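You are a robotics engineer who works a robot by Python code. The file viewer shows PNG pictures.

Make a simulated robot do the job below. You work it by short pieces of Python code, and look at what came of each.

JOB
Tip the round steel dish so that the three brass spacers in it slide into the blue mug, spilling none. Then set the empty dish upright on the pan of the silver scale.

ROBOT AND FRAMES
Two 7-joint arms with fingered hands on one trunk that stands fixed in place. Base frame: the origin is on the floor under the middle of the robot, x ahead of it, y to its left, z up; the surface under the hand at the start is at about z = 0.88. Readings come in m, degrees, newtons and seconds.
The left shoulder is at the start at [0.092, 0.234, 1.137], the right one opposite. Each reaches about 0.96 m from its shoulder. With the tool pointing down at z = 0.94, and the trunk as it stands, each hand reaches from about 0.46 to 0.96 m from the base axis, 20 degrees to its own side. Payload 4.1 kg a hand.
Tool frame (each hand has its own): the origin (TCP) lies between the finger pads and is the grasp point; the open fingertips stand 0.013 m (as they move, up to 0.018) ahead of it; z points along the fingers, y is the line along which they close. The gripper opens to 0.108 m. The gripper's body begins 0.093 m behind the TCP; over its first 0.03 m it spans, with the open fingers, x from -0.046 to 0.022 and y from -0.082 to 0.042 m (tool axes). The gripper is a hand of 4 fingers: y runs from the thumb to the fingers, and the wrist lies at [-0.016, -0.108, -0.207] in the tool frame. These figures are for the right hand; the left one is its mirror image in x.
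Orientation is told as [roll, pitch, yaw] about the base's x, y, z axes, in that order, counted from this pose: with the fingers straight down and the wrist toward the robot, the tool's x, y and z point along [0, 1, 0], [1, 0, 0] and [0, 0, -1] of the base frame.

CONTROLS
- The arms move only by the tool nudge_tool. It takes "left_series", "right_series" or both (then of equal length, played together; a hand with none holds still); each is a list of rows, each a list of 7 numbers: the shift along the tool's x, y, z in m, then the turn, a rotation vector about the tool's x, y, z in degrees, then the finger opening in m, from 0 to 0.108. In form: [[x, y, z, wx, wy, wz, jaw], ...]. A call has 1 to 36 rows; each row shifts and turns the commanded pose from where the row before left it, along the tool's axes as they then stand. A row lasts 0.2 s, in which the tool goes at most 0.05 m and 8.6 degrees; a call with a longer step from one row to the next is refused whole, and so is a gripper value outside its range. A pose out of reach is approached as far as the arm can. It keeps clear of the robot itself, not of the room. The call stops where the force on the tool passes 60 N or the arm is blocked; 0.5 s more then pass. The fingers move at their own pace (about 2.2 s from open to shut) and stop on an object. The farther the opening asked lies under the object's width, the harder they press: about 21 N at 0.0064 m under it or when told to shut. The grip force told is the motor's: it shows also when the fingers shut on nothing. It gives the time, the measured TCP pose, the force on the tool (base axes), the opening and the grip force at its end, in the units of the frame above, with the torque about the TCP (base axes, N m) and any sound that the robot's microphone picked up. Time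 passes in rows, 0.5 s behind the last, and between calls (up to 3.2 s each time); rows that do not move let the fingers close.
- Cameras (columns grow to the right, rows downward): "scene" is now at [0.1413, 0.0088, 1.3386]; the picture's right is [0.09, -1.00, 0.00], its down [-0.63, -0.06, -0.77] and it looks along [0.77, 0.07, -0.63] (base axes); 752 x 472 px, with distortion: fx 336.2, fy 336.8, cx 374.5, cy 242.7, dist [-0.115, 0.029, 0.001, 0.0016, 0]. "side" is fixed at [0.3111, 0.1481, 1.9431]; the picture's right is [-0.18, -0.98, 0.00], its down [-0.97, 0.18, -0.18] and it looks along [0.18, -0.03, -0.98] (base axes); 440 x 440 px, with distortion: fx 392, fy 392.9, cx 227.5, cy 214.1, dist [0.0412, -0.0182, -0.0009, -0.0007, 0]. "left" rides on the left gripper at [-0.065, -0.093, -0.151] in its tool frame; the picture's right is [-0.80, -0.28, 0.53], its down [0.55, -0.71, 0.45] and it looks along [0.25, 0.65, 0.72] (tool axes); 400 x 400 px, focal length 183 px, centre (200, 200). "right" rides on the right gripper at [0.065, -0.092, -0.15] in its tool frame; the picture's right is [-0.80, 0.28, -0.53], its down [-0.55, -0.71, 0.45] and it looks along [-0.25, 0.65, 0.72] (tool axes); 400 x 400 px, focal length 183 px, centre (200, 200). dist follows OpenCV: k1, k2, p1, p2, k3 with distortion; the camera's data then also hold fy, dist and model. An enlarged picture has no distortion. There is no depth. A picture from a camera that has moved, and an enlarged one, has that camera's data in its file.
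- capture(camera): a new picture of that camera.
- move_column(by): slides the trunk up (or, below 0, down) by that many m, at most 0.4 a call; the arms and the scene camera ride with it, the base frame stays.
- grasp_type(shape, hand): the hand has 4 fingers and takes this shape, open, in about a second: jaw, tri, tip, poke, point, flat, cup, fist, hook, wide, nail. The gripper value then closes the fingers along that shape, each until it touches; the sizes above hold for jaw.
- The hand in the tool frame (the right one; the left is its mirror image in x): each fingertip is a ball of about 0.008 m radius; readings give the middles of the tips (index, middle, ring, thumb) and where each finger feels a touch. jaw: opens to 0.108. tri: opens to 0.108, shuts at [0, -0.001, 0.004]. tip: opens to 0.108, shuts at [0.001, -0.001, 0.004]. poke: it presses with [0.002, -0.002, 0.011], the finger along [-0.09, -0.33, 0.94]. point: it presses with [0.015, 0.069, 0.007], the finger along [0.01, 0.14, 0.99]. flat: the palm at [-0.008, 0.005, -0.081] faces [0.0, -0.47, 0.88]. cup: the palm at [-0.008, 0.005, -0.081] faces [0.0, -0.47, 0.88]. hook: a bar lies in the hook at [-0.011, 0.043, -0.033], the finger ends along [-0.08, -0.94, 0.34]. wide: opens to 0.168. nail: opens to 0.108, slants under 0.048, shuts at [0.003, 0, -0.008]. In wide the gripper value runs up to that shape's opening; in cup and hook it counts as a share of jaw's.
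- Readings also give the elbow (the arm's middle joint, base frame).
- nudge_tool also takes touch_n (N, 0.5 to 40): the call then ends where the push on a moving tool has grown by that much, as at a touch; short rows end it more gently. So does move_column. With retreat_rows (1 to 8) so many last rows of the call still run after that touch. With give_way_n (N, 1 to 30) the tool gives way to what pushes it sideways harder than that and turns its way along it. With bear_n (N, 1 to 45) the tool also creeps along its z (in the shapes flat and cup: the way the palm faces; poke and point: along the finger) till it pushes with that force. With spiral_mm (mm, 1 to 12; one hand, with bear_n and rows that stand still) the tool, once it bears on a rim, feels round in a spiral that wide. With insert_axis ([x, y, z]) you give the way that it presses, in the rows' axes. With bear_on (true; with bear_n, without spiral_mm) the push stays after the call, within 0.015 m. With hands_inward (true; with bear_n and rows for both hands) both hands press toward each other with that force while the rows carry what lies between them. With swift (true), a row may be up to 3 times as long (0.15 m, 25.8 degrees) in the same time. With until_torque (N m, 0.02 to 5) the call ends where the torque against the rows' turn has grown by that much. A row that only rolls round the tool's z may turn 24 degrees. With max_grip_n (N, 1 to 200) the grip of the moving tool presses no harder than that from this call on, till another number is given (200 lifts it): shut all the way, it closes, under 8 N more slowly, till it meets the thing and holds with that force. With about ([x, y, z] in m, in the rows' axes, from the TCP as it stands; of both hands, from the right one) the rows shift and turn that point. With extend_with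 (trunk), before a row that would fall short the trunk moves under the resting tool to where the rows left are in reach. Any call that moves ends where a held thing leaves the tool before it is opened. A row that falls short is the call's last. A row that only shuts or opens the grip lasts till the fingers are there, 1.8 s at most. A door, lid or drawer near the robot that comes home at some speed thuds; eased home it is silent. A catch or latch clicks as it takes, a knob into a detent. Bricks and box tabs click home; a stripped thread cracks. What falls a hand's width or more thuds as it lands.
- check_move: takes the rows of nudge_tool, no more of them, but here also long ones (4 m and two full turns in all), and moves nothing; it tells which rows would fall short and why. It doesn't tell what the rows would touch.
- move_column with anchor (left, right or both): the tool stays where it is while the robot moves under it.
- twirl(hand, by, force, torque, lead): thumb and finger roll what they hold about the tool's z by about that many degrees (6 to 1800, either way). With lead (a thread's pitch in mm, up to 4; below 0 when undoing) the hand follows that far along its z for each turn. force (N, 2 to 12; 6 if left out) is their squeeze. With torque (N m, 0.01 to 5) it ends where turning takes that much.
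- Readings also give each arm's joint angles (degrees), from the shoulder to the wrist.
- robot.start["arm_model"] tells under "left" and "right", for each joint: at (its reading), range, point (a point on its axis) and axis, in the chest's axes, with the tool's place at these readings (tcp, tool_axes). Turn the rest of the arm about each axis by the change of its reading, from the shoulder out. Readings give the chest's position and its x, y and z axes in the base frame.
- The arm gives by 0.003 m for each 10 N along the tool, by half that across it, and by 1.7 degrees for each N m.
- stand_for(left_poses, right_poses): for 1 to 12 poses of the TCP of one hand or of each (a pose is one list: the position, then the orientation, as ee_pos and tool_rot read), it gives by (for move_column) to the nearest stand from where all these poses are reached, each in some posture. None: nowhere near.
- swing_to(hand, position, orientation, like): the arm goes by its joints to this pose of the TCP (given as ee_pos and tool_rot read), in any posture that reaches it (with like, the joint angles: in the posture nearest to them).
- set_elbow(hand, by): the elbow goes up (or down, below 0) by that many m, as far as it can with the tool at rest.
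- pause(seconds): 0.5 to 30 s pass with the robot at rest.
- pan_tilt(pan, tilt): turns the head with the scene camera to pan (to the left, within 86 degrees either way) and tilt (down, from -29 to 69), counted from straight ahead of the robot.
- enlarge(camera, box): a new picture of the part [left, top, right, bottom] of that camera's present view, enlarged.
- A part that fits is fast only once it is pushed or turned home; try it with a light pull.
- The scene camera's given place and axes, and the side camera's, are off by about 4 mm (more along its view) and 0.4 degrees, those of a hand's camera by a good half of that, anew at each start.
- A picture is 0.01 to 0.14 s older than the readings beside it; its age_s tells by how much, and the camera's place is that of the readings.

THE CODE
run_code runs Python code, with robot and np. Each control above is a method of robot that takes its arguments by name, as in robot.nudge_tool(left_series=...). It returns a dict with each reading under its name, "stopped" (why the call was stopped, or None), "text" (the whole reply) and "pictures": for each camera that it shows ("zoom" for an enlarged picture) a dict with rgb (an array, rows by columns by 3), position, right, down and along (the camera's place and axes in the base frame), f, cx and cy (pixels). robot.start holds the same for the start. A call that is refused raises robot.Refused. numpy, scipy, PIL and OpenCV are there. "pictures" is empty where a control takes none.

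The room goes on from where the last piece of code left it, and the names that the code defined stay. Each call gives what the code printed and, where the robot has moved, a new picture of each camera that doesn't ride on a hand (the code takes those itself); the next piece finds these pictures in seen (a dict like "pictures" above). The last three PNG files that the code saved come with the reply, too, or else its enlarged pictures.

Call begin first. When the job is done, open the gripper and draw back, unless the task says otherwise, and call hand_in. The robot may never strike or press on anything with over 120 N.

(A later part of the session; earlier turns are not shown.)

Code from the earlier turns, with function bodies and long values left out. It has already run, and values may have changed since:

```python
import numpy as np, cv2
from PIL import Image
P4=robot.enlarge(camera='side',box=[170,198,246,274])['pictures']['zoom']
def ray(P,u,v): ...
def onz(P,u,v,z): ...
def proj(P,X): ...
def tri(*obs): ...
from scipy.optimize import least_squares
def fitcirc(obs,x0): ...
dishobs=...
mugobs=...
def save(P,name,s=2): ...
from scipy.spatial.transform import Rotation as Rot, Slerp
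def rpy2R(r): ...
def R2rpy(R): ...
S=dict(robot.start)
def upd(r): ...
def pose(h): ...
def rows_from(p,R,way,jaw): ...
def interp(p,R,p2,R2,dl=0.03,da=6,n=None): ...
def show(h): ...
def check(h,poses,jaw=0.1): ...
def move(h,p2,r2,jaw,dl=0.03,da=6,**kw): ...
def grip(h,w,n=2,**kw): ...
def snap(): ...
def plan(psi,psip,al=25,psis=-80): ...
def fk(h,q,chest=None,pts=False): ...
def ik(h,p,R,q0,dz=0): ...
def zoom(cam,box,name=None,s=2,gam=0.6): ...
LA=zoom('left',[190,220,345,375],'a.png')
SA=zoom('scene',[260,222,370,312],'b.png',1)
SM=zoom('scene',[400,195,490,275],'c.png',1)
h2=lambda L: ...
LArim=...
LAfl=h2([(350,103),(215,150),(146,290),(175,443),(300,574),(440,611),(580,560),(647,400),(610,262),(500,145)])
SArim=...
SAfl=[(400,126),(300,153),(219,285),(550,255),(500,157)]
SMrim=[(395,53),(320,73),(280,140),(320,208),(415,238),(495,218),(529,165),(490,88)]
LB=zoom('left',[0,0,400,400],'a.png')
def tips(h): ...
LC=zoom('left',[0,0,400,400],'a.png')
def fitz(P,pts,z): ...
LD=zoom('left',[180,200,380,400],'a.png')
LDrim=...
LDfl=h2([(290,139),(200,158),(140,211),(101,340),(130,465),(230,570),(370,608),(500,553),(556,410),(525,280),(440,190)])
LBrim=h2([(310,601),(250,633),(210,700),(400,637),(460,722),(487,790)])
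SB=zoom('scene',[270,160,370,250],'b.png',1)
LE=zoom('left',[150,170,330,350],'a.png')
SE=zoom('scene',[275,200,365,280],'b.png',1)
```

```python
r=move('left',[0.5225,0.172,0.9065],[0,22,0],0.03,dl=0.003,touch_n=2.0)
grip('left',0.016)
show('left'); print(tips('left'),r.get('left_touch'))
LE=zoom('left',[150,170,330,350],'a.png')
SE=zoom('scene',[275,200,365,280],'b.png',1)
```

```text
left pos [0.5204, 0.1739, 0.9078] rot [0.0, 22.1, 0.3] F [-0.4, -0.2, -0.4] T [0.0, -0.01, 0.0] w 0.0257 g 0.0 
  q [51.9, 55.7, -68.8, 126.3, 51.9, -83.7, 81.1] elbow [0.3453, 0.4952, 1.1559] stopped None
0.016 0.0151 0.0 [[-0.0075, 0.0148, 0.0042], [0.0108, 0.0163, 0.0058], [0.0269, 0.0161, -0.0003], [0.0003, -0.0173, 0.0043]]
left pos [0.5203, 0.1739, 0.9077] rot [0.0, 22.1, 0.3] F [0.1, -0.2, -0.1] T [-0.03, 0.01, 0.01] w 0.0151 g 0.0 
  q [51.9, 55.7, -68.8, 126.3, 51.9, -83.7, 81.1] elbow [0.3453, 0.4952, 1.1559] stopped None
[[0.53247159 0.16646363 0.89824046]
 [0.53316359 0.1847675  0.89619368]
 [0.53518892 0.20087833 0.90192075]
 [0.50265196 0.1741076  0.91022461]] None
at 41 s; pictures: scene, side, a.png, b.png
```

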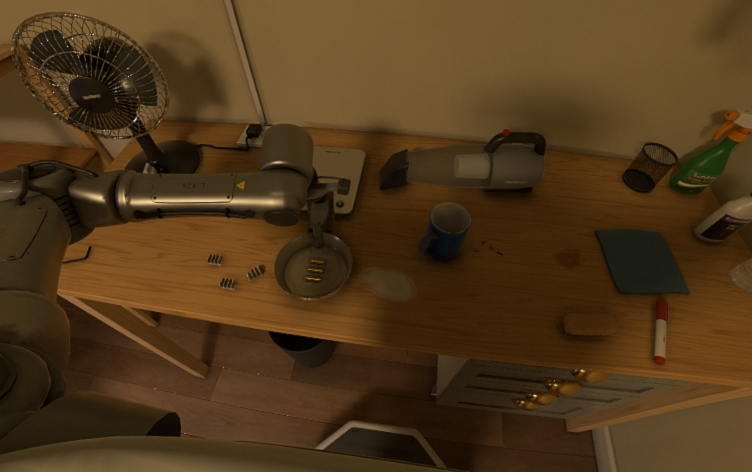

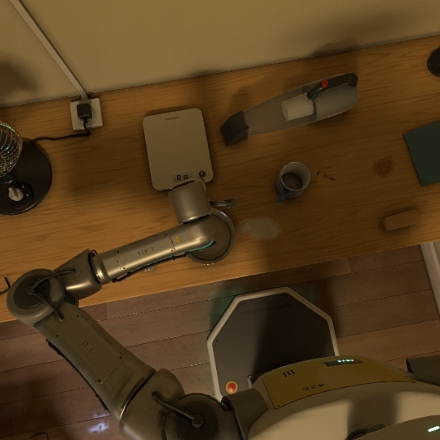

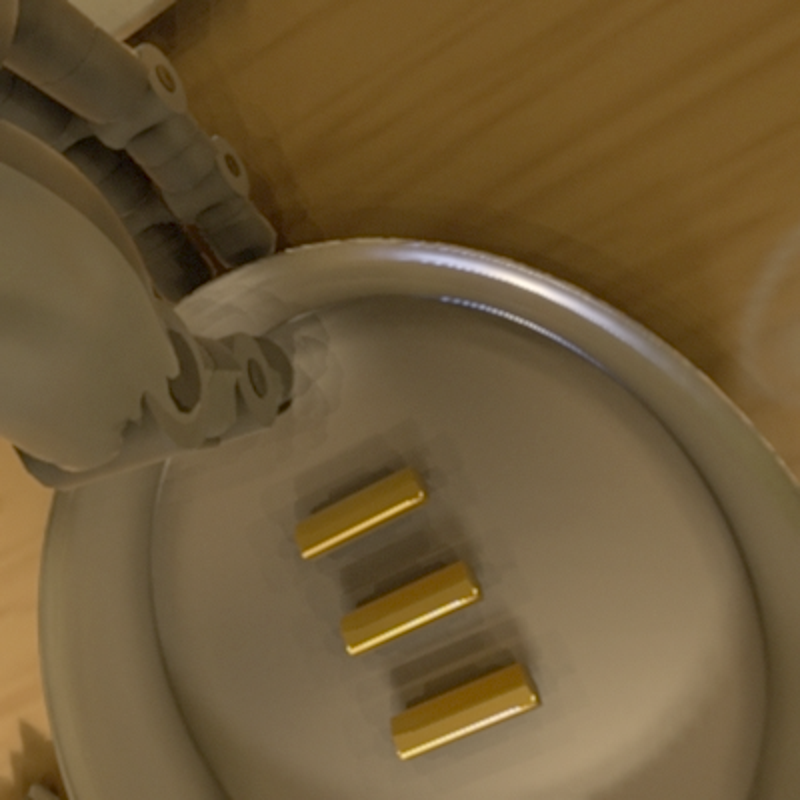

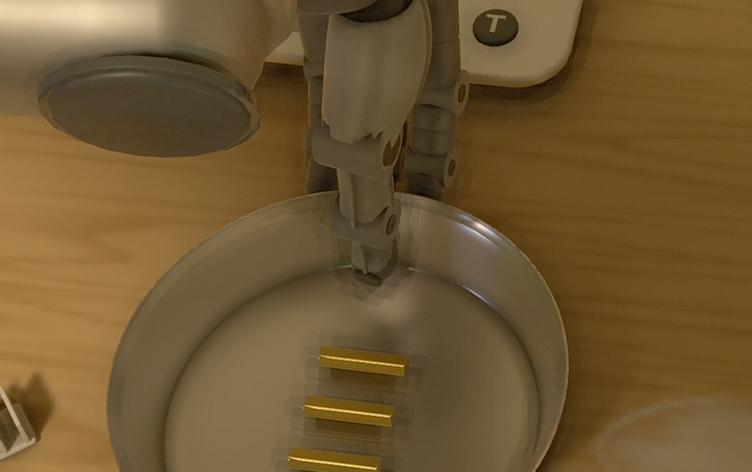

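```python
r=move('left',[0.5195,0.1725,0.9018],[0,22,0],0.016,dl=0.002,touch_n=2.0)
print(tips('left'),r.get('left_touch'))
r=grip('left',0.008); show('left'); print(r.get('left_touch'))
r=grip('left',0.0,n=4); show('left'); print(r.get('left_touch'))
LE=zoom('left',[150,170,380,400],'a.png')
SE=zoom('scene',[260,200,380,310],'b.png',1)
```

```text
left pos [0.5209, 0.1718, 0.9026] rot [0.1, 22.2, -0.1] F [0.3, 0.0, -0.2] T [0.0, 0.01, -0.03] w 0.0149 g 0.0 
  q [51.6, 55.3, -69.2, 125.9, 51.4, -83.3, 80.6] elbow [0.3438, 0.4941, 1.1537] stopped None
[[0.53299791 0.16428622 0.89310719]
 [0.53382619 0.18258756 0.89108861]
 [0.53598453 0.19867315 0.89683799]
 [0.50325849 0.1721383  0.90515589]] None
0.008 0.0078 2.2 [[-0.008, 0.0091, 0.0029], [0.0095, 0.0102, 0.004], [0.0268, 0.0066, 0.0001], [-0.0011, -0.0078, 0.0014]]
left pos [0.5213, 0.172, 0.9023] rot [0.0, 22.1, -0.1] F [-0.6, -0.5, 1.4] T [-0.01, 0.03, 0.0] w 0.0078 g 2.2 
  q [51.6, 55.3, -69.1, 126.0, 51.4, -83.3, 80.6] elbow [0.3438, 0.4941, 1.1537] stopped None
[[-0.0076, 0.0021, 0.0043], None, None, [-0.0027, 0.0003, 0.0004]]
0.0 0.0062 21.7 [[-0.0083, 0.0083, 0.0024], [0.0102, 0.0084, 0.0031], [0.0273, 0.0055, 0.0], [-0.0024, -0.0048, 0.0007]]
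left pos [0.521, 0.1722, 0.9018] rot [0.0, 22.1, -0.1] F [-1.5, 0.4, 0.4] T [-0.01, 0.0, 0.02] w 0.0062 g 21.7 
  q [51.6, 55.3, -69.2, 126.0, 51.3, -83.3, 80.6] elbow [0.3437, 0.4975, 1.1558] stopped None
[[-0.0082, 0.0032, 0.0033], [0.0109, 0.004, 0.0042], None, [-0.0027, -0.0007, 0.0009]]
at 45 s; pictures: scene, side, a.png, b.png
```

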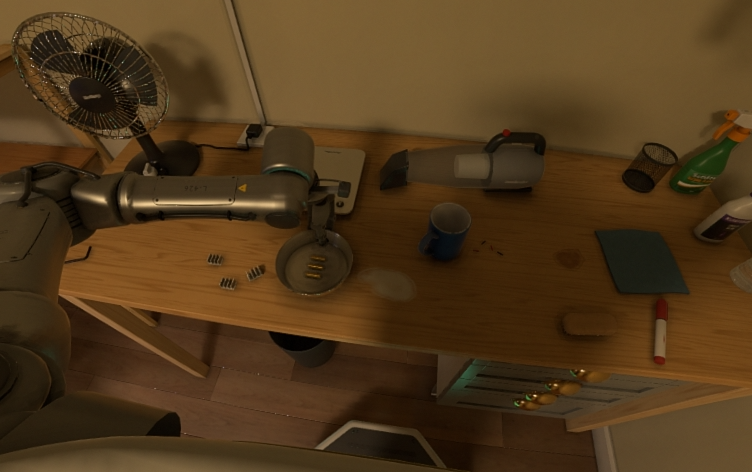

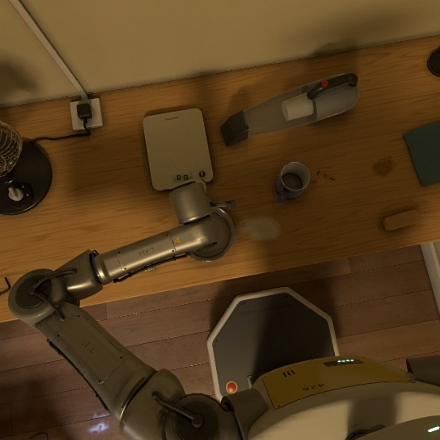

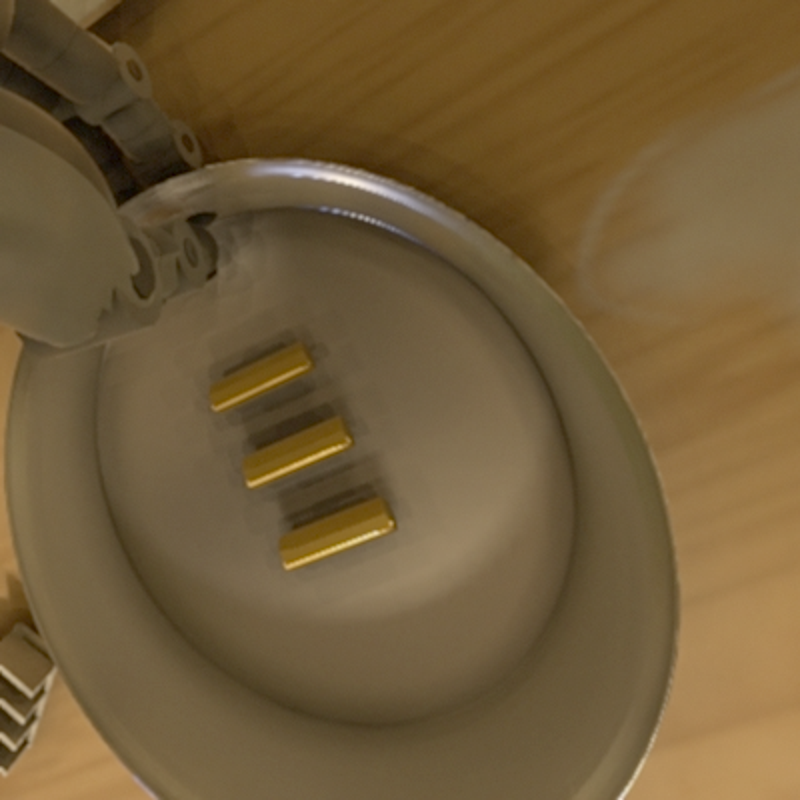

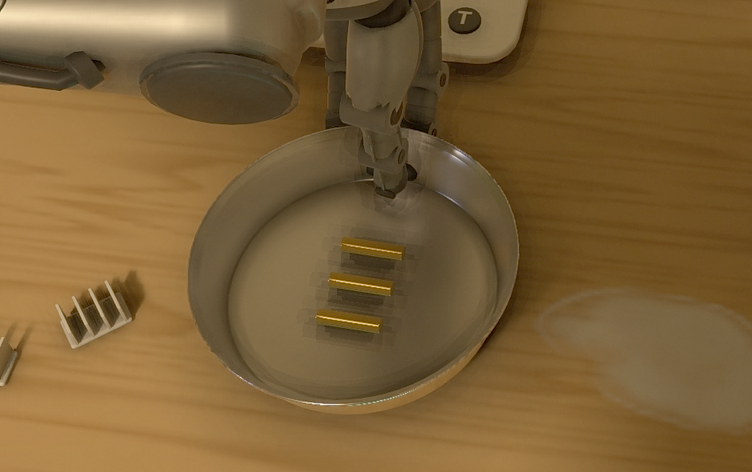

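```python
r=upd(robot.pause(seconds=1)); show('left'); F0=np.array(S['left_contact_force'])
LE0=LE; pG,RG=pose('left')
r=move('left',pG+[0,0,0.022],RG,0.0,dl=0.002)
r=upd(robot.pause(seconds=1.5)); show('left'); print(r.get('left_touch'),S['left_fingertips'])
LF=zoom('left',[150,170,380,400],'a.png')
SF=zoom('scene',[260,200,380,310],'b.png',1)
```

```text
left pos [0.5213, 0.1723, 0.9018] rot [0.0, 22.1, -0.1] F [-0.2, 1.3, 0.4] T [-0.03, -0.03, 0.06] w 0.0055 g 21.1 
  q [51.6, 55.3, -69.2, 126.0, 51.3, -83.3, 80.7] elbow [0.3437, 0.4975, 1.1558] stopped None
left pos [0.5212, 0.1726, 0.9246] rot [0.1, 22.0, -0.2] F [-0.2, -0.3, -1.8] T [-0.02, -0.06, -0.02] w 0.0039 g 20.2 
  q [53.6, 56.5, -68.5, 127.8, 53.7, -84.4, 81.4] elbow [0.3494, 0.5014, 1.1721] stopped None
left pos [0.5212, 0.1726, 0.9245] rot [0.0, 22.0, -0.2] F [-0.2, -0.7, -1.9] T [0.0, -0.1, -0.02] w 0.0039 g 21.0 
  q [53.6, 56.5, -68.5, 127.7, 53.7, -84.4, 81.3] elbow [0.3494, 0.5014, 1.1721] stopped None
[[-0.008, 0.003, 0.0042], [0.0104, 0.0035, 0.0048], None, [-0.002, -0.0004, 0.0016]] [[-0.009, 0.0067, 0.004], [0.0107, 0.0085, 0.0036], [0.0266, 0.0045, 0.0003], [-0.001, -0.0055, 0.0015]]
at 50 s; pictures: scene, side, a.png, b.png
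```

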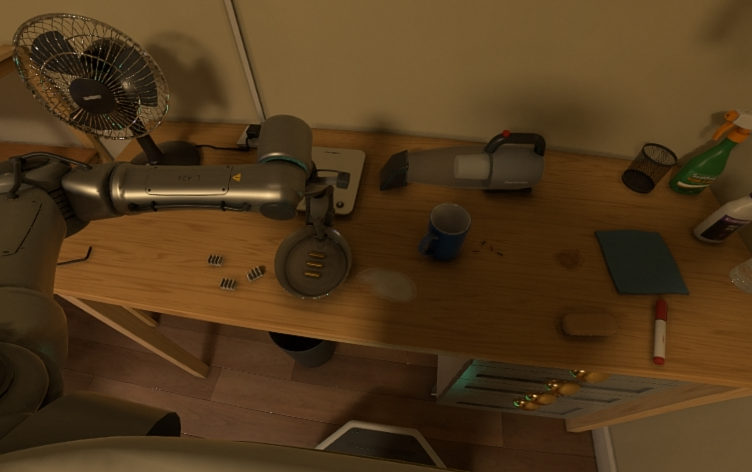

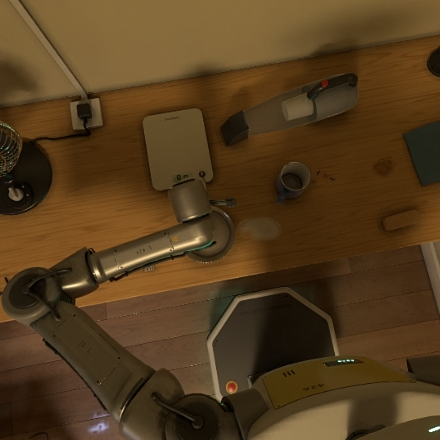

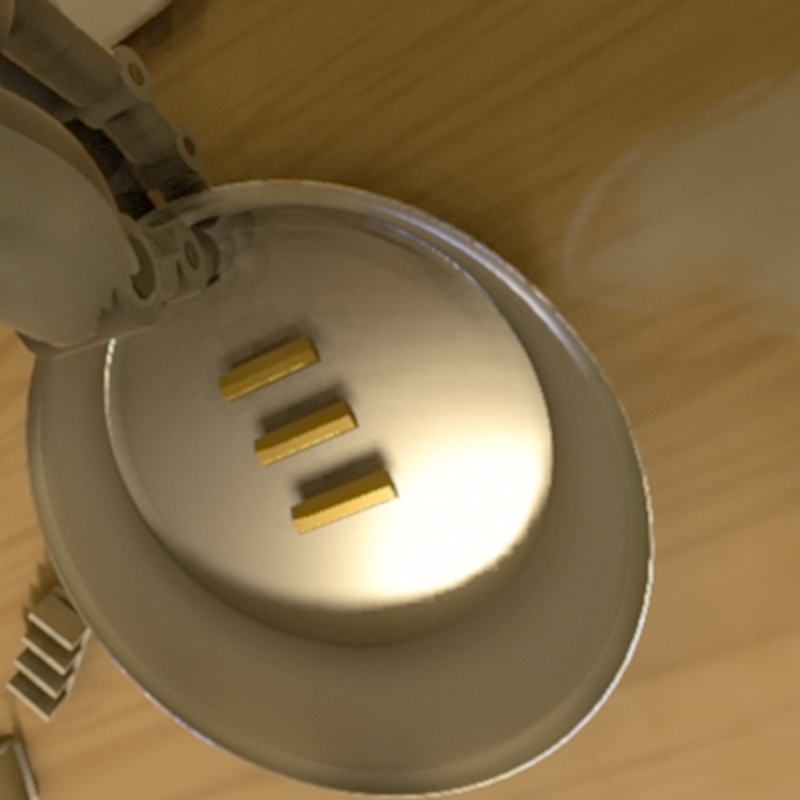

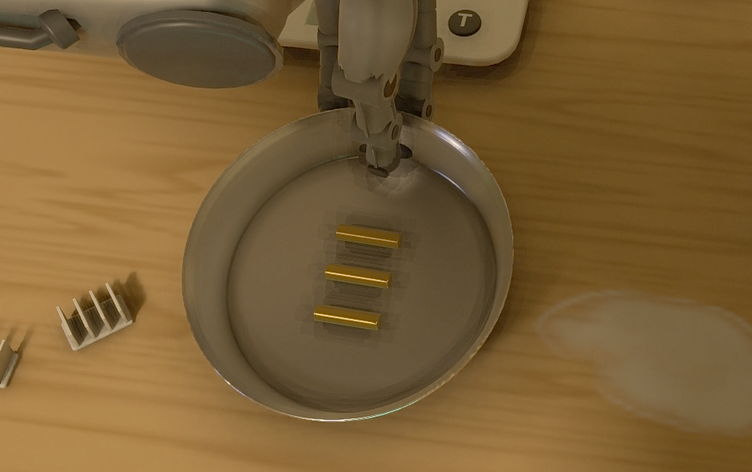

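```python
RR,RF,HH=0.0757,0.0637,0.030
def fitdish(P,rim,fl,c0,n0):
    def unpack(x):
        n=Rot.from_rotvec(B[:,0]*x[3]+B[:,1]*x[4]).apply(n0); return x[:3],n
    n0=np.array(n0,float)/np.linalg.norm(n0); a=np.cross(n0,[0.3,0.5,0.1]);a/=np.linalg.norm(a);B=np.c_[a,np.cross(n0,a)]
    def res(x):
        c,n=unpack(x); r=[]
        for pts,cc,rad in ((rim,c,RR),(fl,c-n*HH,RF)):
            for u,v in pts:
                d=ray(P,u,v); X=P['position']+d*((cc-P['position'])@n)/(d@n); r.append(np.linalg.norm(X-cc)-rad)
        return np.array(r)*1000
    s=least_squares(res,[*c0,0,0],x_scale=[1e-3]*3+[1e-2]*2); c,n=unpack(s.x)
    return c,n,np.std(s.fun)
def rep(c,n,e): print('c',np.round(c,4),'n',np.round(n,3),'tilt',round(np.degrees(np.arccos(n[2])),1),'err',round(e,2))
rep(*fitdish(LA,LArim,LAfl,[0.45,0.175,0.912],[0,0,1]))
rep(*fitdish(LD,LDrim,LDfl,[0.45,0.175,0.912],[0,0,1]))
rep(*fitdish(SA,SArim,SAfl,[0.45,0.175,0.912],[0,0,1]))
LE0rim=h2([(270,158),(200,168),(130,202),(20,340),(6,450),(30,610),(80,720),(150,795),(620,795),(665,700),(680,590),(660,465),(590,330),(480,229),(380,174)])
LE0fl=h2([(320,209),(400,232),(500,305),(560,410),(575,500),(540,625),(470,697),(375,726),(250,683),(150,580),(98,425),(105,350)])
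rep(*fitdish(LE0,LE0rim,LE0fl,[0.45,0.175,0.912],[0,0,1]))
LFrim=h2([(280,179),(210,188),(140,218),(36,360),(26,440),(50,560),(110,665),(200,742),(300,785),(400,797),(520,765),(610,688),(654,550),(630,435),(560,310),(460,226),(370,190)])
LFfl=h2([(104,390),(130,490),(200,575),(280,628),(360,646),(460,622),(530,548),(553,450),(530,355),(470,275),(400,228)])
rep(*fitdish(LF,LFrim,LFfl,[0.45,0.175,0.912],[0,0,1]))
SFrim=[(360,106),(270,135),(205,200),(182,285),(210,365),(270,408),(340,421),(420,399),(485,340),(514,250),(490,175),(440,125)]
SFfl=[(227,290),(260,205),(330,163),(430,168),(480,213),(496,270)]
rep(*fitdish(SF,SFrim,SFfl,[0.45,0.175,0.912],[0,0,1]))
```

```text
c [0.4483 0.1727 0.9221] n [ 0.016 -0.012  1.   ] tilt 1.1 err 0.25
c [0.4505 0.1724 0.9218] n [ 0.014 -0.029  0.999] tilt 1.8 err 0.54
c [0.4447 0.1732 0.9105] n [0.001 0.007 1.   ] tilt 0.4 err 0.38
c [0.4573 0.1718 0.9236] n [ 0.004 -0.004  1.   ] tilt 0.3 err 0.75
c [0.4535 0.1742 0.9297] n [-0.197  0.005  0.98 ] tilt 11.4 err 0.69
c [0.4483 0.1749 0.9183] n [-0.211  0.016  0.977] tilt 12.2 err 0.59
at 50 s; pictures: none, as the robot has not moved
```

```python
def fixL(P):
    P=dict(P); P['position']=P['position']+0.011*P['along']; return P
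p,R=pose('left')
r=move('left',p+[0,0,0.003],[0,36,0],0.0,dl=0.002,da=1.2)
r=upd(robot.pause(seconds=1.5)); show('left'); print(r.get('left_touch'),S['left_fingertips'])
LG=zoom('left',[150,170,380,400],'a.png')
SG=zoom('scene',[260,200,380,310],'b.png',1)
```

```text
left pos [0.5207, 0.1712, 0.9265] rot [-0.1, 35.7, -0.4] F [-0.8, 0.1, -4.0] T [0.02, -0.21, -0.01] w 0.0036 g 20.8 
  q [57.5, 53.8, -66.4, 118.7, 71.7, -87.1, 74.2] elbow [0.3703, 0.481, 1.1828] stopped None
left pos [0.5207, 0.1713, 0.926] rot [-0.4, 35.9, -0.4] F [0.4, 0.2, -3.4] T [-0.02, -0.22, 0.0] w 0.0031 g 21.3 
  q [57.5, 53.8, -66.4, 118.5, 71.9, -87.1, 74.1] elbow [0.369, 0.481, 1.1827] stopped None
[[-0.007, 0.0037, 0.0047], [0.0093, 0.004, 0.0059], None, [-0.002, -0.0017, -0.0022]] [[-0.0081, 0.0079, 0.0029], [0.0097, 0.0093, 0.0037], [0.0266, 0.0045, 0.0003], [-0.0013, -0.0072, 0.0018]]
at 55 s; pictures: scene, side, a.png, b.png
```

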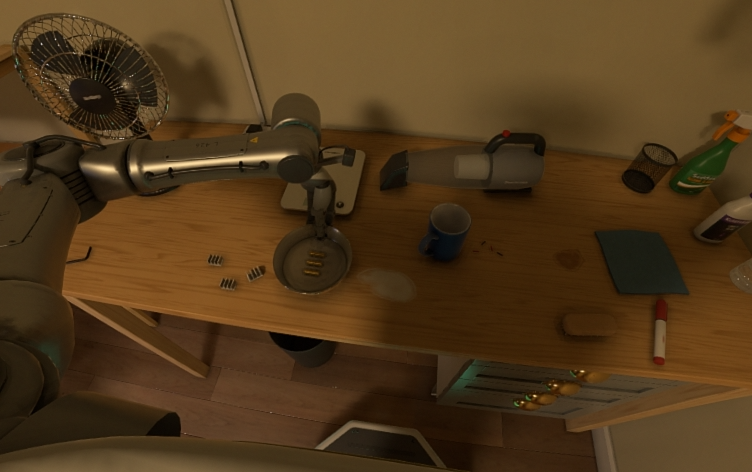

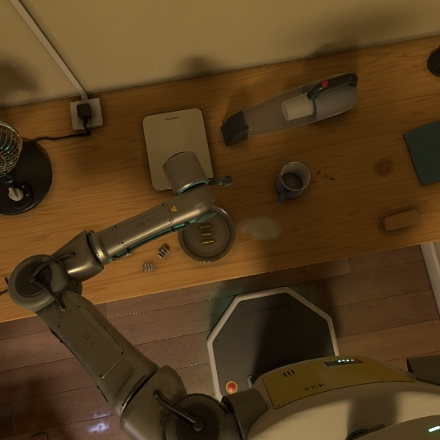

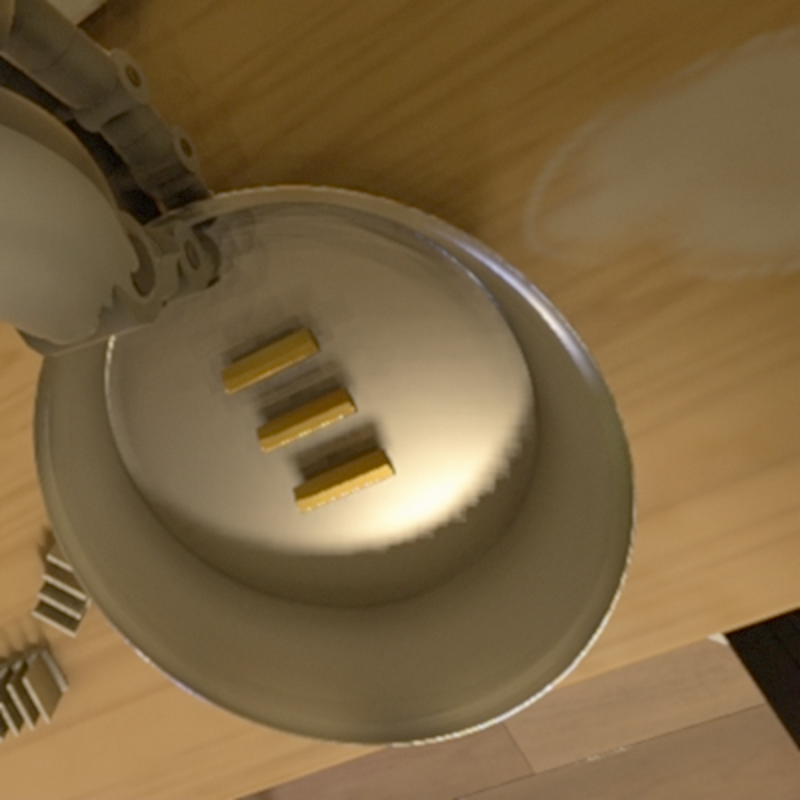

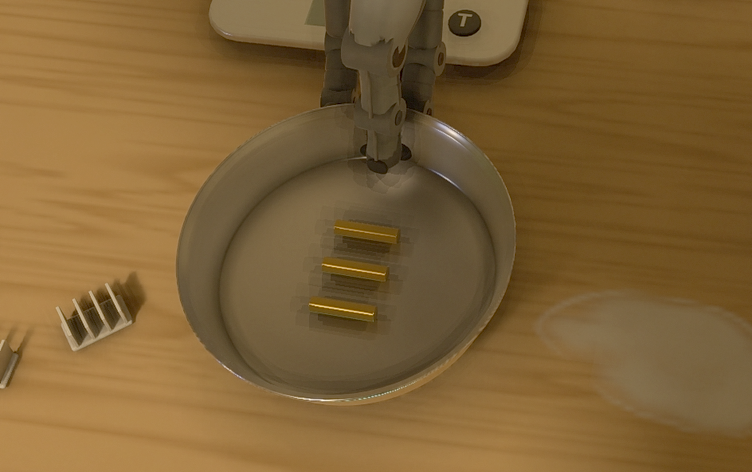

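```python
LGrim=h2([(290,184),(215,195),(160,214),(44,360),(34,430),(55,535),(110,625),(200,698),(300,735),(400,745),(500,719),(590,640),(635,505),(610,385),(550,295),(460,227),(380,196)])
LGfl=h2([(105,385),(130,470),(200,555),(280,596),(350,606),(440,587),(510,525),(536,430),(520,345),(470,270),(400,226)])
c,n,e=fitdish(fixL(LG),LGrim,LGfl,[0.45,0.175,0.93],[0,0,1]); rep(c,n,e)
p,R=pose('left'); cT,nT=R.T@(c-p),R.T@n; print('tool frame',cT,nT)
def circ(c,n,r,N=90):
    a=np.cross(n,[0.3,0.5,0.1]);a/=np.linalg.norm(a);b=np.cross(n,a);t=np.linspace(0,2*np.pi,N)
    return c+r*(np.outer(np.cos(t),a)+np.outer(np.sin(t),b))
def overlay(P,name,curves,s=2,gam=0.6):
    a=(255*(P['rgb']/255.)**gam).astype(np.uint8); a=cv2.resize(a,None,fx=s,fy=s,interpolation=cv2.INTER_CUBIC)
    for X,col in curves:
        for u,v in proj(P,X)*s:
            if abs(u)<5000 and abs(v)<5000: cv2.circle(a,(int(round(u)),int(round(v))),1,col,-1)
    Image.fromarray(a).save(name)
def dishnow():
    p,R=pose('left'); return p+R@cT,R@nT
def dcurves():
    c,n=dishnow(); return [(circ(c,n,RR),(0,255,0)),(circ(c-n*HH,n,RF),(0,255,255))]
r=move('left',p+[0,0,0.015],R,0.0,dl=0.002)
r=upd(robot.pause(seconds=6)); show('left'); print(r.get('left_touch'),S['left_fingertips'])
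LH=zoom('left',[150,170,380,400]); overlay(fixL(LH),'a.png',dcurves())
```

```text
c [0.4556 0.1747 0.9309] n [-0.056 -0.011  0.998] tilt 3.3 err 0.42
tool frame [ 0.00317229 -0.05566078  0.03416108] [-0.01704976 -0.63047878 -0.77601921]
left pos [0.5212, 0.1713, 0.9403] rot [-0.3, 35.9, -0.4] F [0.5, -0.1, -4.2] T [-0.01, -0.21, -0.01] w 0.003 g 21.6 
  q [58.4, 54.4, -65.5, 119.2, 73.4, -88.0, 74.3] elbow [0.3711, 0.4802, 1.1916] stopped None
left pos [0.5212, 0.1713, 0.9405] rot [-0.4, 35.9, -0.4] F [0.2, 0.1, -3.3] T [0.02, -0.21, -0.01] w 0.003 g 21.7 
  q [58.4, 54.4, -65.5, 119.2, 73.4, -88.0, 74.3] elbow [0.3711, 0.4802, 1.1916] stopped None
[[-0.0078, 0.0047, 0.0046], [0.0101, 0.0043, 0.0061], None, [-0.002, -0.0029, -0.003]] [[-0.0081, 0.0079, 0.0029], [0.0091, 0.009, 0.0032], [0.0266, 0.0045, 0.0003], [-0.0013, -0.0072, 0.0018]]
at 63 s; pictures: scene, side, a.png
```

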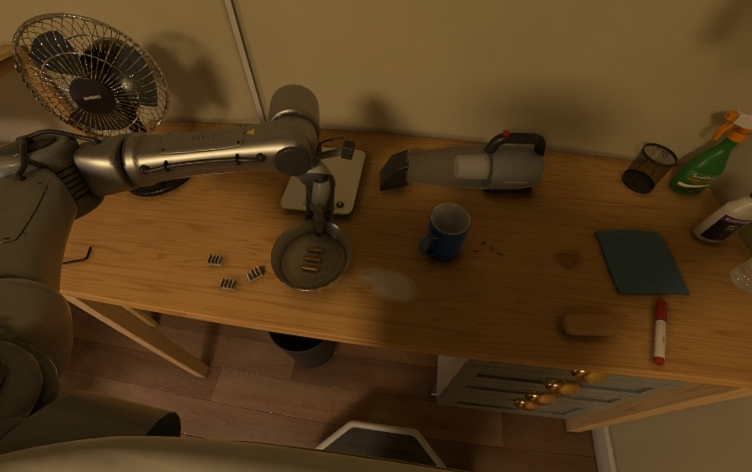

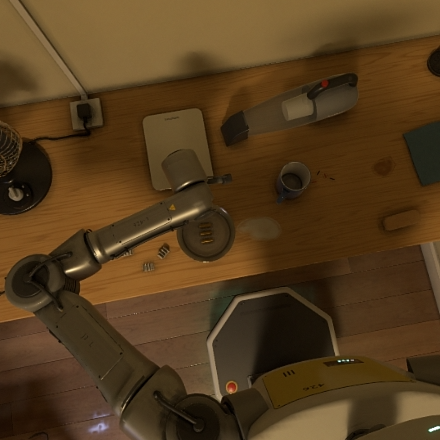

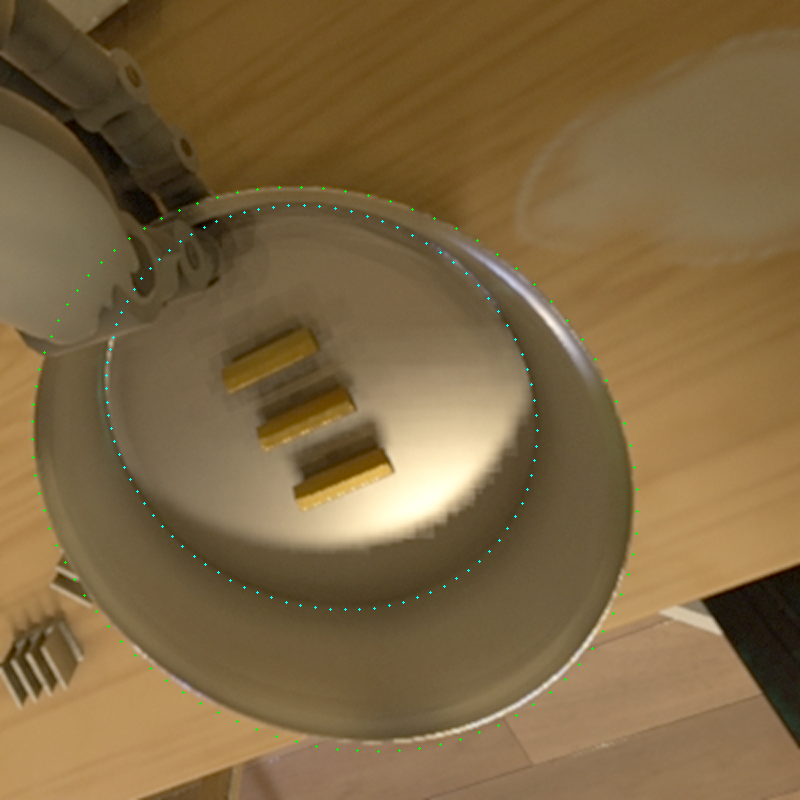

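```python
def smooth(h,p2,r2,jaw,n,**kw):
    p,R=pose(h); R2=rpy2R(r2) if np.ndim(r2)==1 else r2; p2=np.array(p2,float)
    w=Rot.from_matrix(R2@R.T).as_rotvec(); t=np.arange(1,n+1)/n; t=0.5-0.5*np.cos(np.pi*t)
    way=[(p+(p2-p)*s,Rot.from_rotvec(w*s).as_matrix()@R) for s in t]
    rows=rows_from(p,R,way,jaw)
    ck=robot.check_move(**{h+'_series':rows})
    if 'every row is in reach' not in ck['text']: print(ck['text']); raise SystemExit
    r=upd(robot.nudge_tool(**{h+'_series':rows},**kw)); show(h); print('  touch',r.get(h+'_touch'),[l for l in r['text'].split('\n') if 'sound' in l or 'heard' in l]); return r
smooth('left',[0.53,0.165,1.05],[0,37,0],0.0,20)
smooth('left',[0.55,0.10,1.06],[0,37,-45],0.0,24)
smooth('left',[0.55,0.04,1.06],[0,37,-90],0.0,24)
LI=zoom('left',[0,0,400,400]); overlay(fixL(LI),'a.png',dcurves()+[(circ(np.array([0.555,-0.078,0.97]),np.array([0,0,1.]),0.04),(255,0,0))])
```

```text
left pos [0.531, 0.166, 1.0507] rot [0.0, 36.9, -0.1] F [-0.5, -0.5, -2.8] T [0.05, -0.24, 0.01] w 0.0035 g 21.5 
  q [68.2, 56.2, -58.6, 119.4, 87.4, -96.3, 75.2] elbow [0.3884, 0.4782, 1.2485] stopped None
  touch [[-0.0064, 0.0045, 0.0064], [0.0099, 0.0043, 0.0056], None, [-0.002, -0.0026, -0.003]] []
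left pos [0.549, 0.1007, 1.0618] rot [0.0, 37.3, -44.5] F [0.5, 0.7, -2.9] T [-0.15, -0.12, 0.01] w 0.0038 g 21.0 
  q [74.8, 43.2, -62.1, 111.3, 86.9, -97.6, 36.9] elbow [0.4382, 0.3935, 1.2558] stopped None
  touch [[-0.0077, 0.0041, 0.0048], [0.01, 0.0048, 0.0064], None, [-0.0026, -0.0029, -0.0035]] []
left pos [0.549, 0.0402, 1.0594] rot [0.1, 37.1, -90.0] F [0.2, 0.1, -3.1] T [-0.2, 0.01, 0.0] w 0.0041 g 20.9 
  q [78.4, 33.6, -64.5, 109.4, 86.1, -97.2, -0.4] elbow [0.4621, 0.3315, 1.2535] stopped None
  touch [[-0.0081, 0.0031, 0.0049], [0.0093, 0.0042, 0.0059], None, [-0.0022, -0.0029, -0.0029]] []
at 79 s; pictures: scene, side, a.png
```

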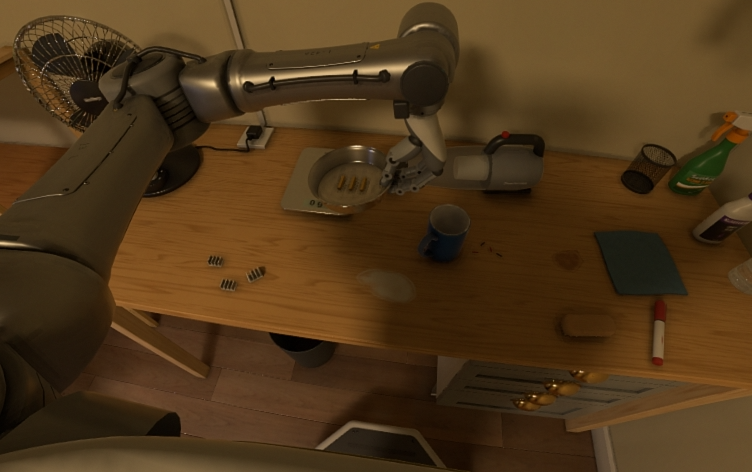

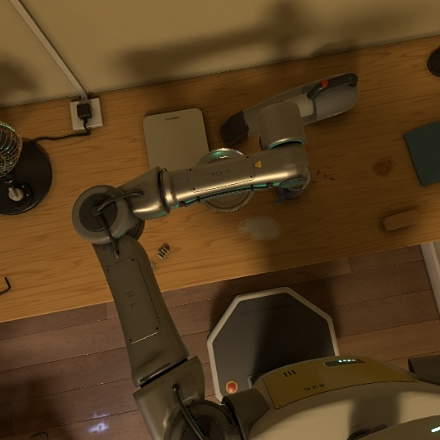

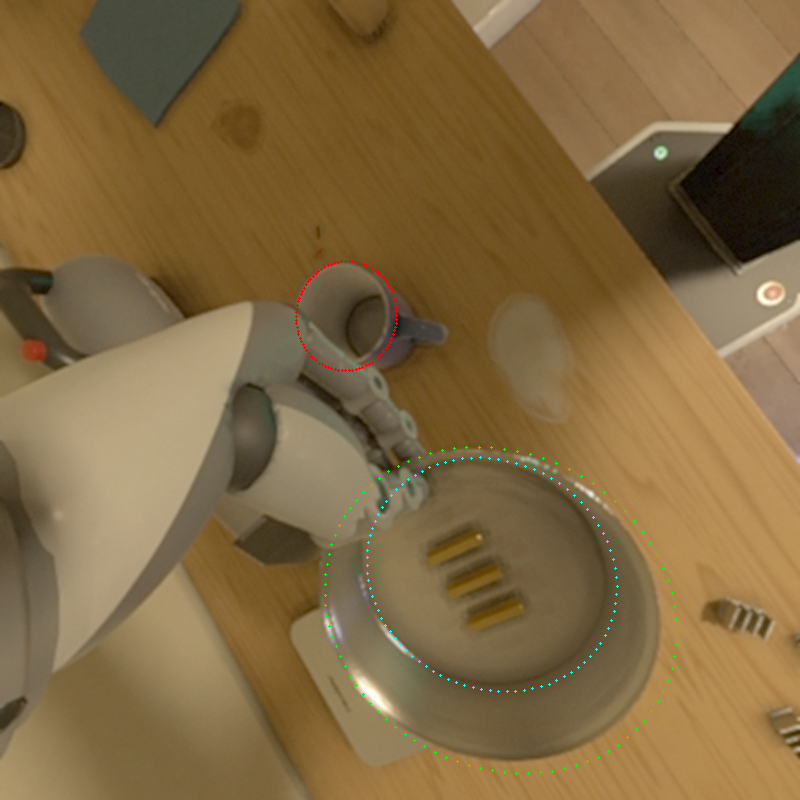

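```python
LJ=zoom('left',[150,170,380,400]); overlay(fixL(LJ),'a.png',dcurves())
LM=zoom('left',[135,115,235,215],'b.png')
SJ=zoom('scene',[300,120,480,270],'c.png',1)
```

```text
at 79 s; pictures: a.png, b.png, c.png
```

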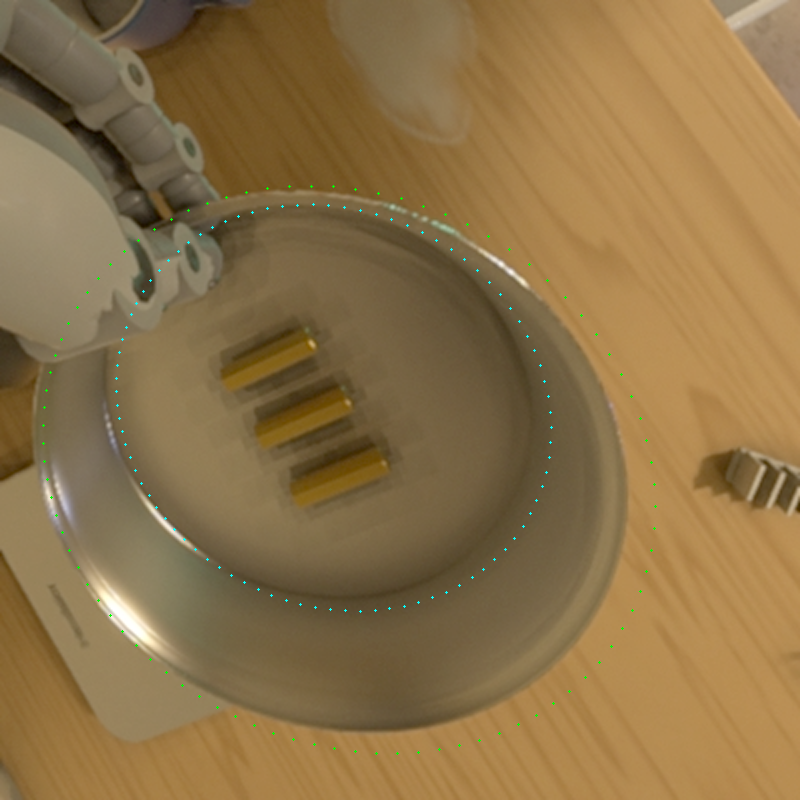

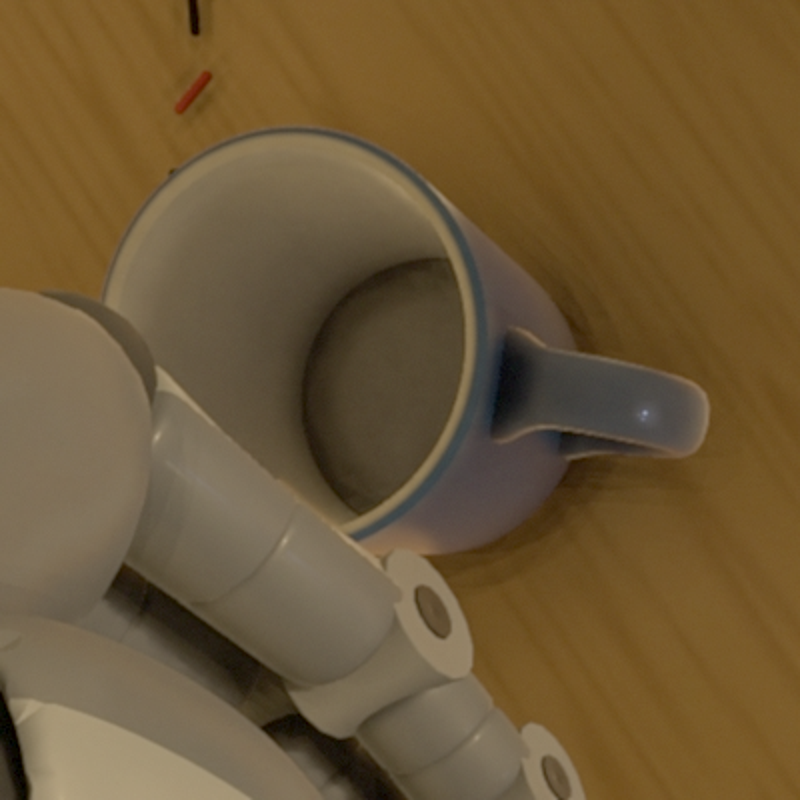

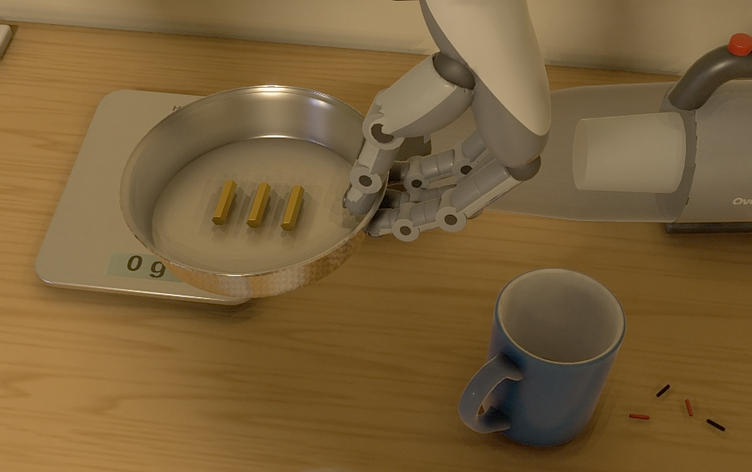

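```python
p,R=pose('left')
print('cam in tool',R.T@(LJ['position']-p),R.T@LJ['along'],R.T@LJ['right'])
r=upd(robot.pause(seconds=0.5)); show('left')
LK=zoom('left',[150,170,380,400]);p,R=pose('left')
print('cam in tool',R.T@(LK['position']-p),R.T@LK['along'],R.T@LK['right'])
RGp=rpy2R([-0.4,35.9,-0.4]); print('earlier',RGp.T@(LG['position']-np.array([0.5207,0.1713,0.926])),RGp.T@LG['along'],RGp.T@LG['right'])
LJrim=h2([(290,188),(220,200),(165,220),(42,365),(33,430),(55,530),(110,618),(200,690),(290,722),(380,731),(490,704),(580,628),(628,490),(605,385),(545,295),(460,232),(380,200)])
LJfl=h2([(104,390),(130,470),(200,553),(280,590),(345,597),(430,580),(500,520),(532,425),(515,345),(468,275)])
c,n,e=fitdish(fixL(LJ),LJrim,LJfl,dishnow()[0],[0,0,1]); rep(c,n,e); print(R.T@(c-p),R.T@n)
LMrim=h2([(290,127),(200,152),(135,215),(104,295),(360,540),(430,487),(475,400),(486,325),(465,235),(420,175),(360,139)])
for z in (0.96,0.97,0.98): print(z,fitz(fixL(LM),LMrim,z))
LBm=h2([(800,12),(720,45),(660,100),(629,165),(650,205),(720,243),(790,252)])
LCm=h2([(715,2),(660,55),(634,115),(660,165),(720,195),(790,207)])
print(fitcirc([(fixL(LM),LMrim),(fixL(LB),LBm),(fixL(LC),LCm)],[0.555,-0.078,0.97,0.04]))
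print(fitcirc([(fixL(LM),LMrim),mugobs[1]],[0.555,-0.078,0.97,0.04]))
```

```text
cam in tool [-0.06293211 -0.09121694 -0.15354498] [0.24724568 0.64981058 0.71888875] [-0.79842797 -0.28368422  0.53099087]
left pos [0.5491, 0.0403, 1.0594] rot [0.1, 37.1, -90.0] F [0.5, 0.0, -3.7] T [-0.18, 0.0, 0.02] w 0.0042 g 20.8 
  q [78.4, 33.6, -64.5, 109.4, 86.1, -97.2, -0.4] elbow [0.4621, 0.3315, 1.2535] stopped None
cam in tool [-0.06303211 -0.09121694 -0.15354515] [0.24734582 0.64975026 0.71880917] [-0.79862793 -0.2833243   0.53096907]
earlier [-0.06647027 -0.09347903 -0.15247808] [0.25125273 0.65035715 0.71680492] [-0.79706321 -0.28123066  0.5344465 ]
c [0.5557 0.1042 1.0627] n [-0.023  0.068  0.997] tilt 4.1 err 0.46
[ 0.00656874 -0.0529986   0.03591474] [-0.02201161 -0.65587056 -0.75455238]
0.96 (array([ 0.5594, -0.0838,  0.0407]), 0.27)
0.97 (array([ 0.5567, -0.0799,  0.0391]), 0.26)
0.98 (array([ 0.5541, -0.076 ,  0.0376]), 0.25)
(array([ 0.56052988, -0.08229121,  0.96171557,  0.04137203]), array([ 0.6,  0.5, -0.3, -1.8, -1.8, -1.3, -1. , -0.1,  0.7,  0.8,  0.7,
       -2.3,  1. ,  0.4,  1.9,  0.5,  0. , -0.1,  0.5,  0.9,  1.1, -0.2,
       -0.6, -0.1]))
(array([ 0.55250127, -0.07331711,  0.98449118,  0.03766879]), array([-0.2,  0.5,  0.5, -0.2, -1.3, -1.7, -2.1, -1.7, -1.1, -0.8, -0.7,
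        3.9, -0. , -1.5,  4.5,  1. ,  0.8]))
at 79 s; pictures: scene, side, 111_zoom.png
```

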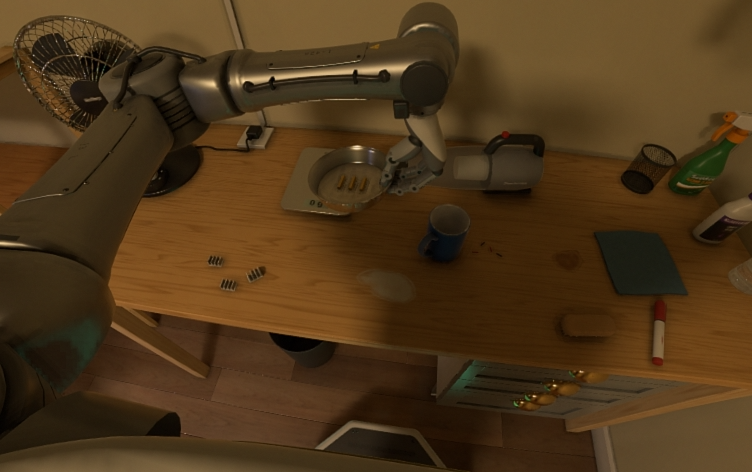

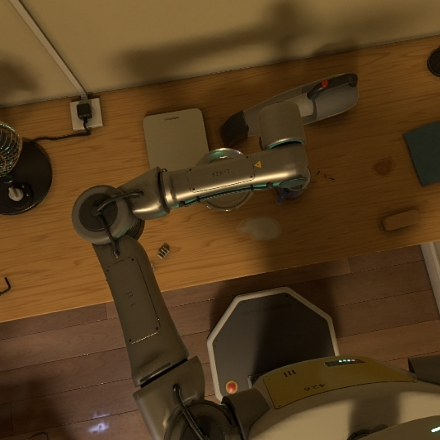

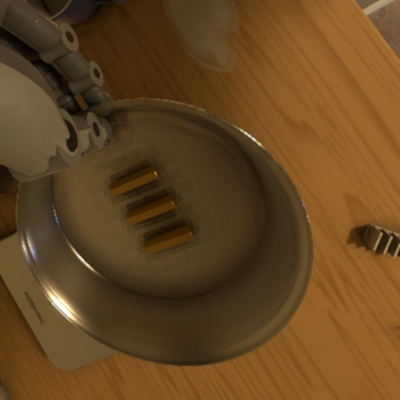

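```python
MUG=np.array([0.557,-0.079,0.968])
def camR(P): return np.c_[P['right'],P['down'],P['along']]
def setdish(P,c,n):
    global cC,nC,cT,nT
    cC=camR(P).T@(c-P['position']); nC=camR(P).T@n
    p,R=pose('left'); cT,nT=R.T@(c-p),R.T@n
def dish_from(P): return P['position']+camR(P)@cC, camR(P)@nC
setdish(fixL(LJ),c,n)
def lip(c,n):
    d=np.array([0,0,-1.])+n*n[2]; d/=np.linalg.norm(d); return c+RR*d
move('right',[0.50,-0.56,1.37],[0,0,10],0.06)
smooth('left',[0.551,-0.225,1.055],[0,33,-90],0.0,34)
LN=zoom('left',[150,170,380,400]); c,n=dish_from(fixL(LN)); rep(c,n,0); print('lip',lip(c,n))
mugc=lambda:[(circ(MUG,np.array([0,0,1.]),0.04),(255,0,0))]
overlay(fixL(LN),'a.png',[(circ(c,n,RR),(0,255,0)),(circ(c-n*HH,n,RF),(0,255,255))]+mugc())
SN=zoom('scene',[390,120,570,270],'c.png',1)
```

```text
right pos [0.4983, -0.5577, 1.374] rot [0.0, 0.1, 9.8] F [-0.2, -0.2, -0.3] T [-0.03, -0.01, 0.08] w 0.0585 g 0.1 
  q [58.7, 112.7, -28.3, 100.9, 113.1, -78.3, 7.5] elbow [0.0828, -0.5912, 1.4256] stopped None
left pos [0.5503, -0.2258, 1.0546] rot [0.0, 32.7, -90.3] F [-0.7, 0.4, -4.3] T [-0.19, 0.03, -0.01] w 0.0037 g 21.4 
  q [95.8, -0.5, -72.2, 67.7, 90.3, -85.4, -3.9] elbow [0.4449, 0.0789, 1.2914] stopped None
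  touch [[-0.0081, 0.003, 0.0053], [0.0097, 0.004, 0.0059], None, [-0.0023, -0.0042, -0.004]] []
c [ 0.5562 -0.1614  1.0526] n [-0.021  0.143  0.99 ] tilt 8.2 err 0
lip [ 0.54524686 -0.08727239  1.04178674]
at 89 s; pictures: scene, side, a.png, c.png
```

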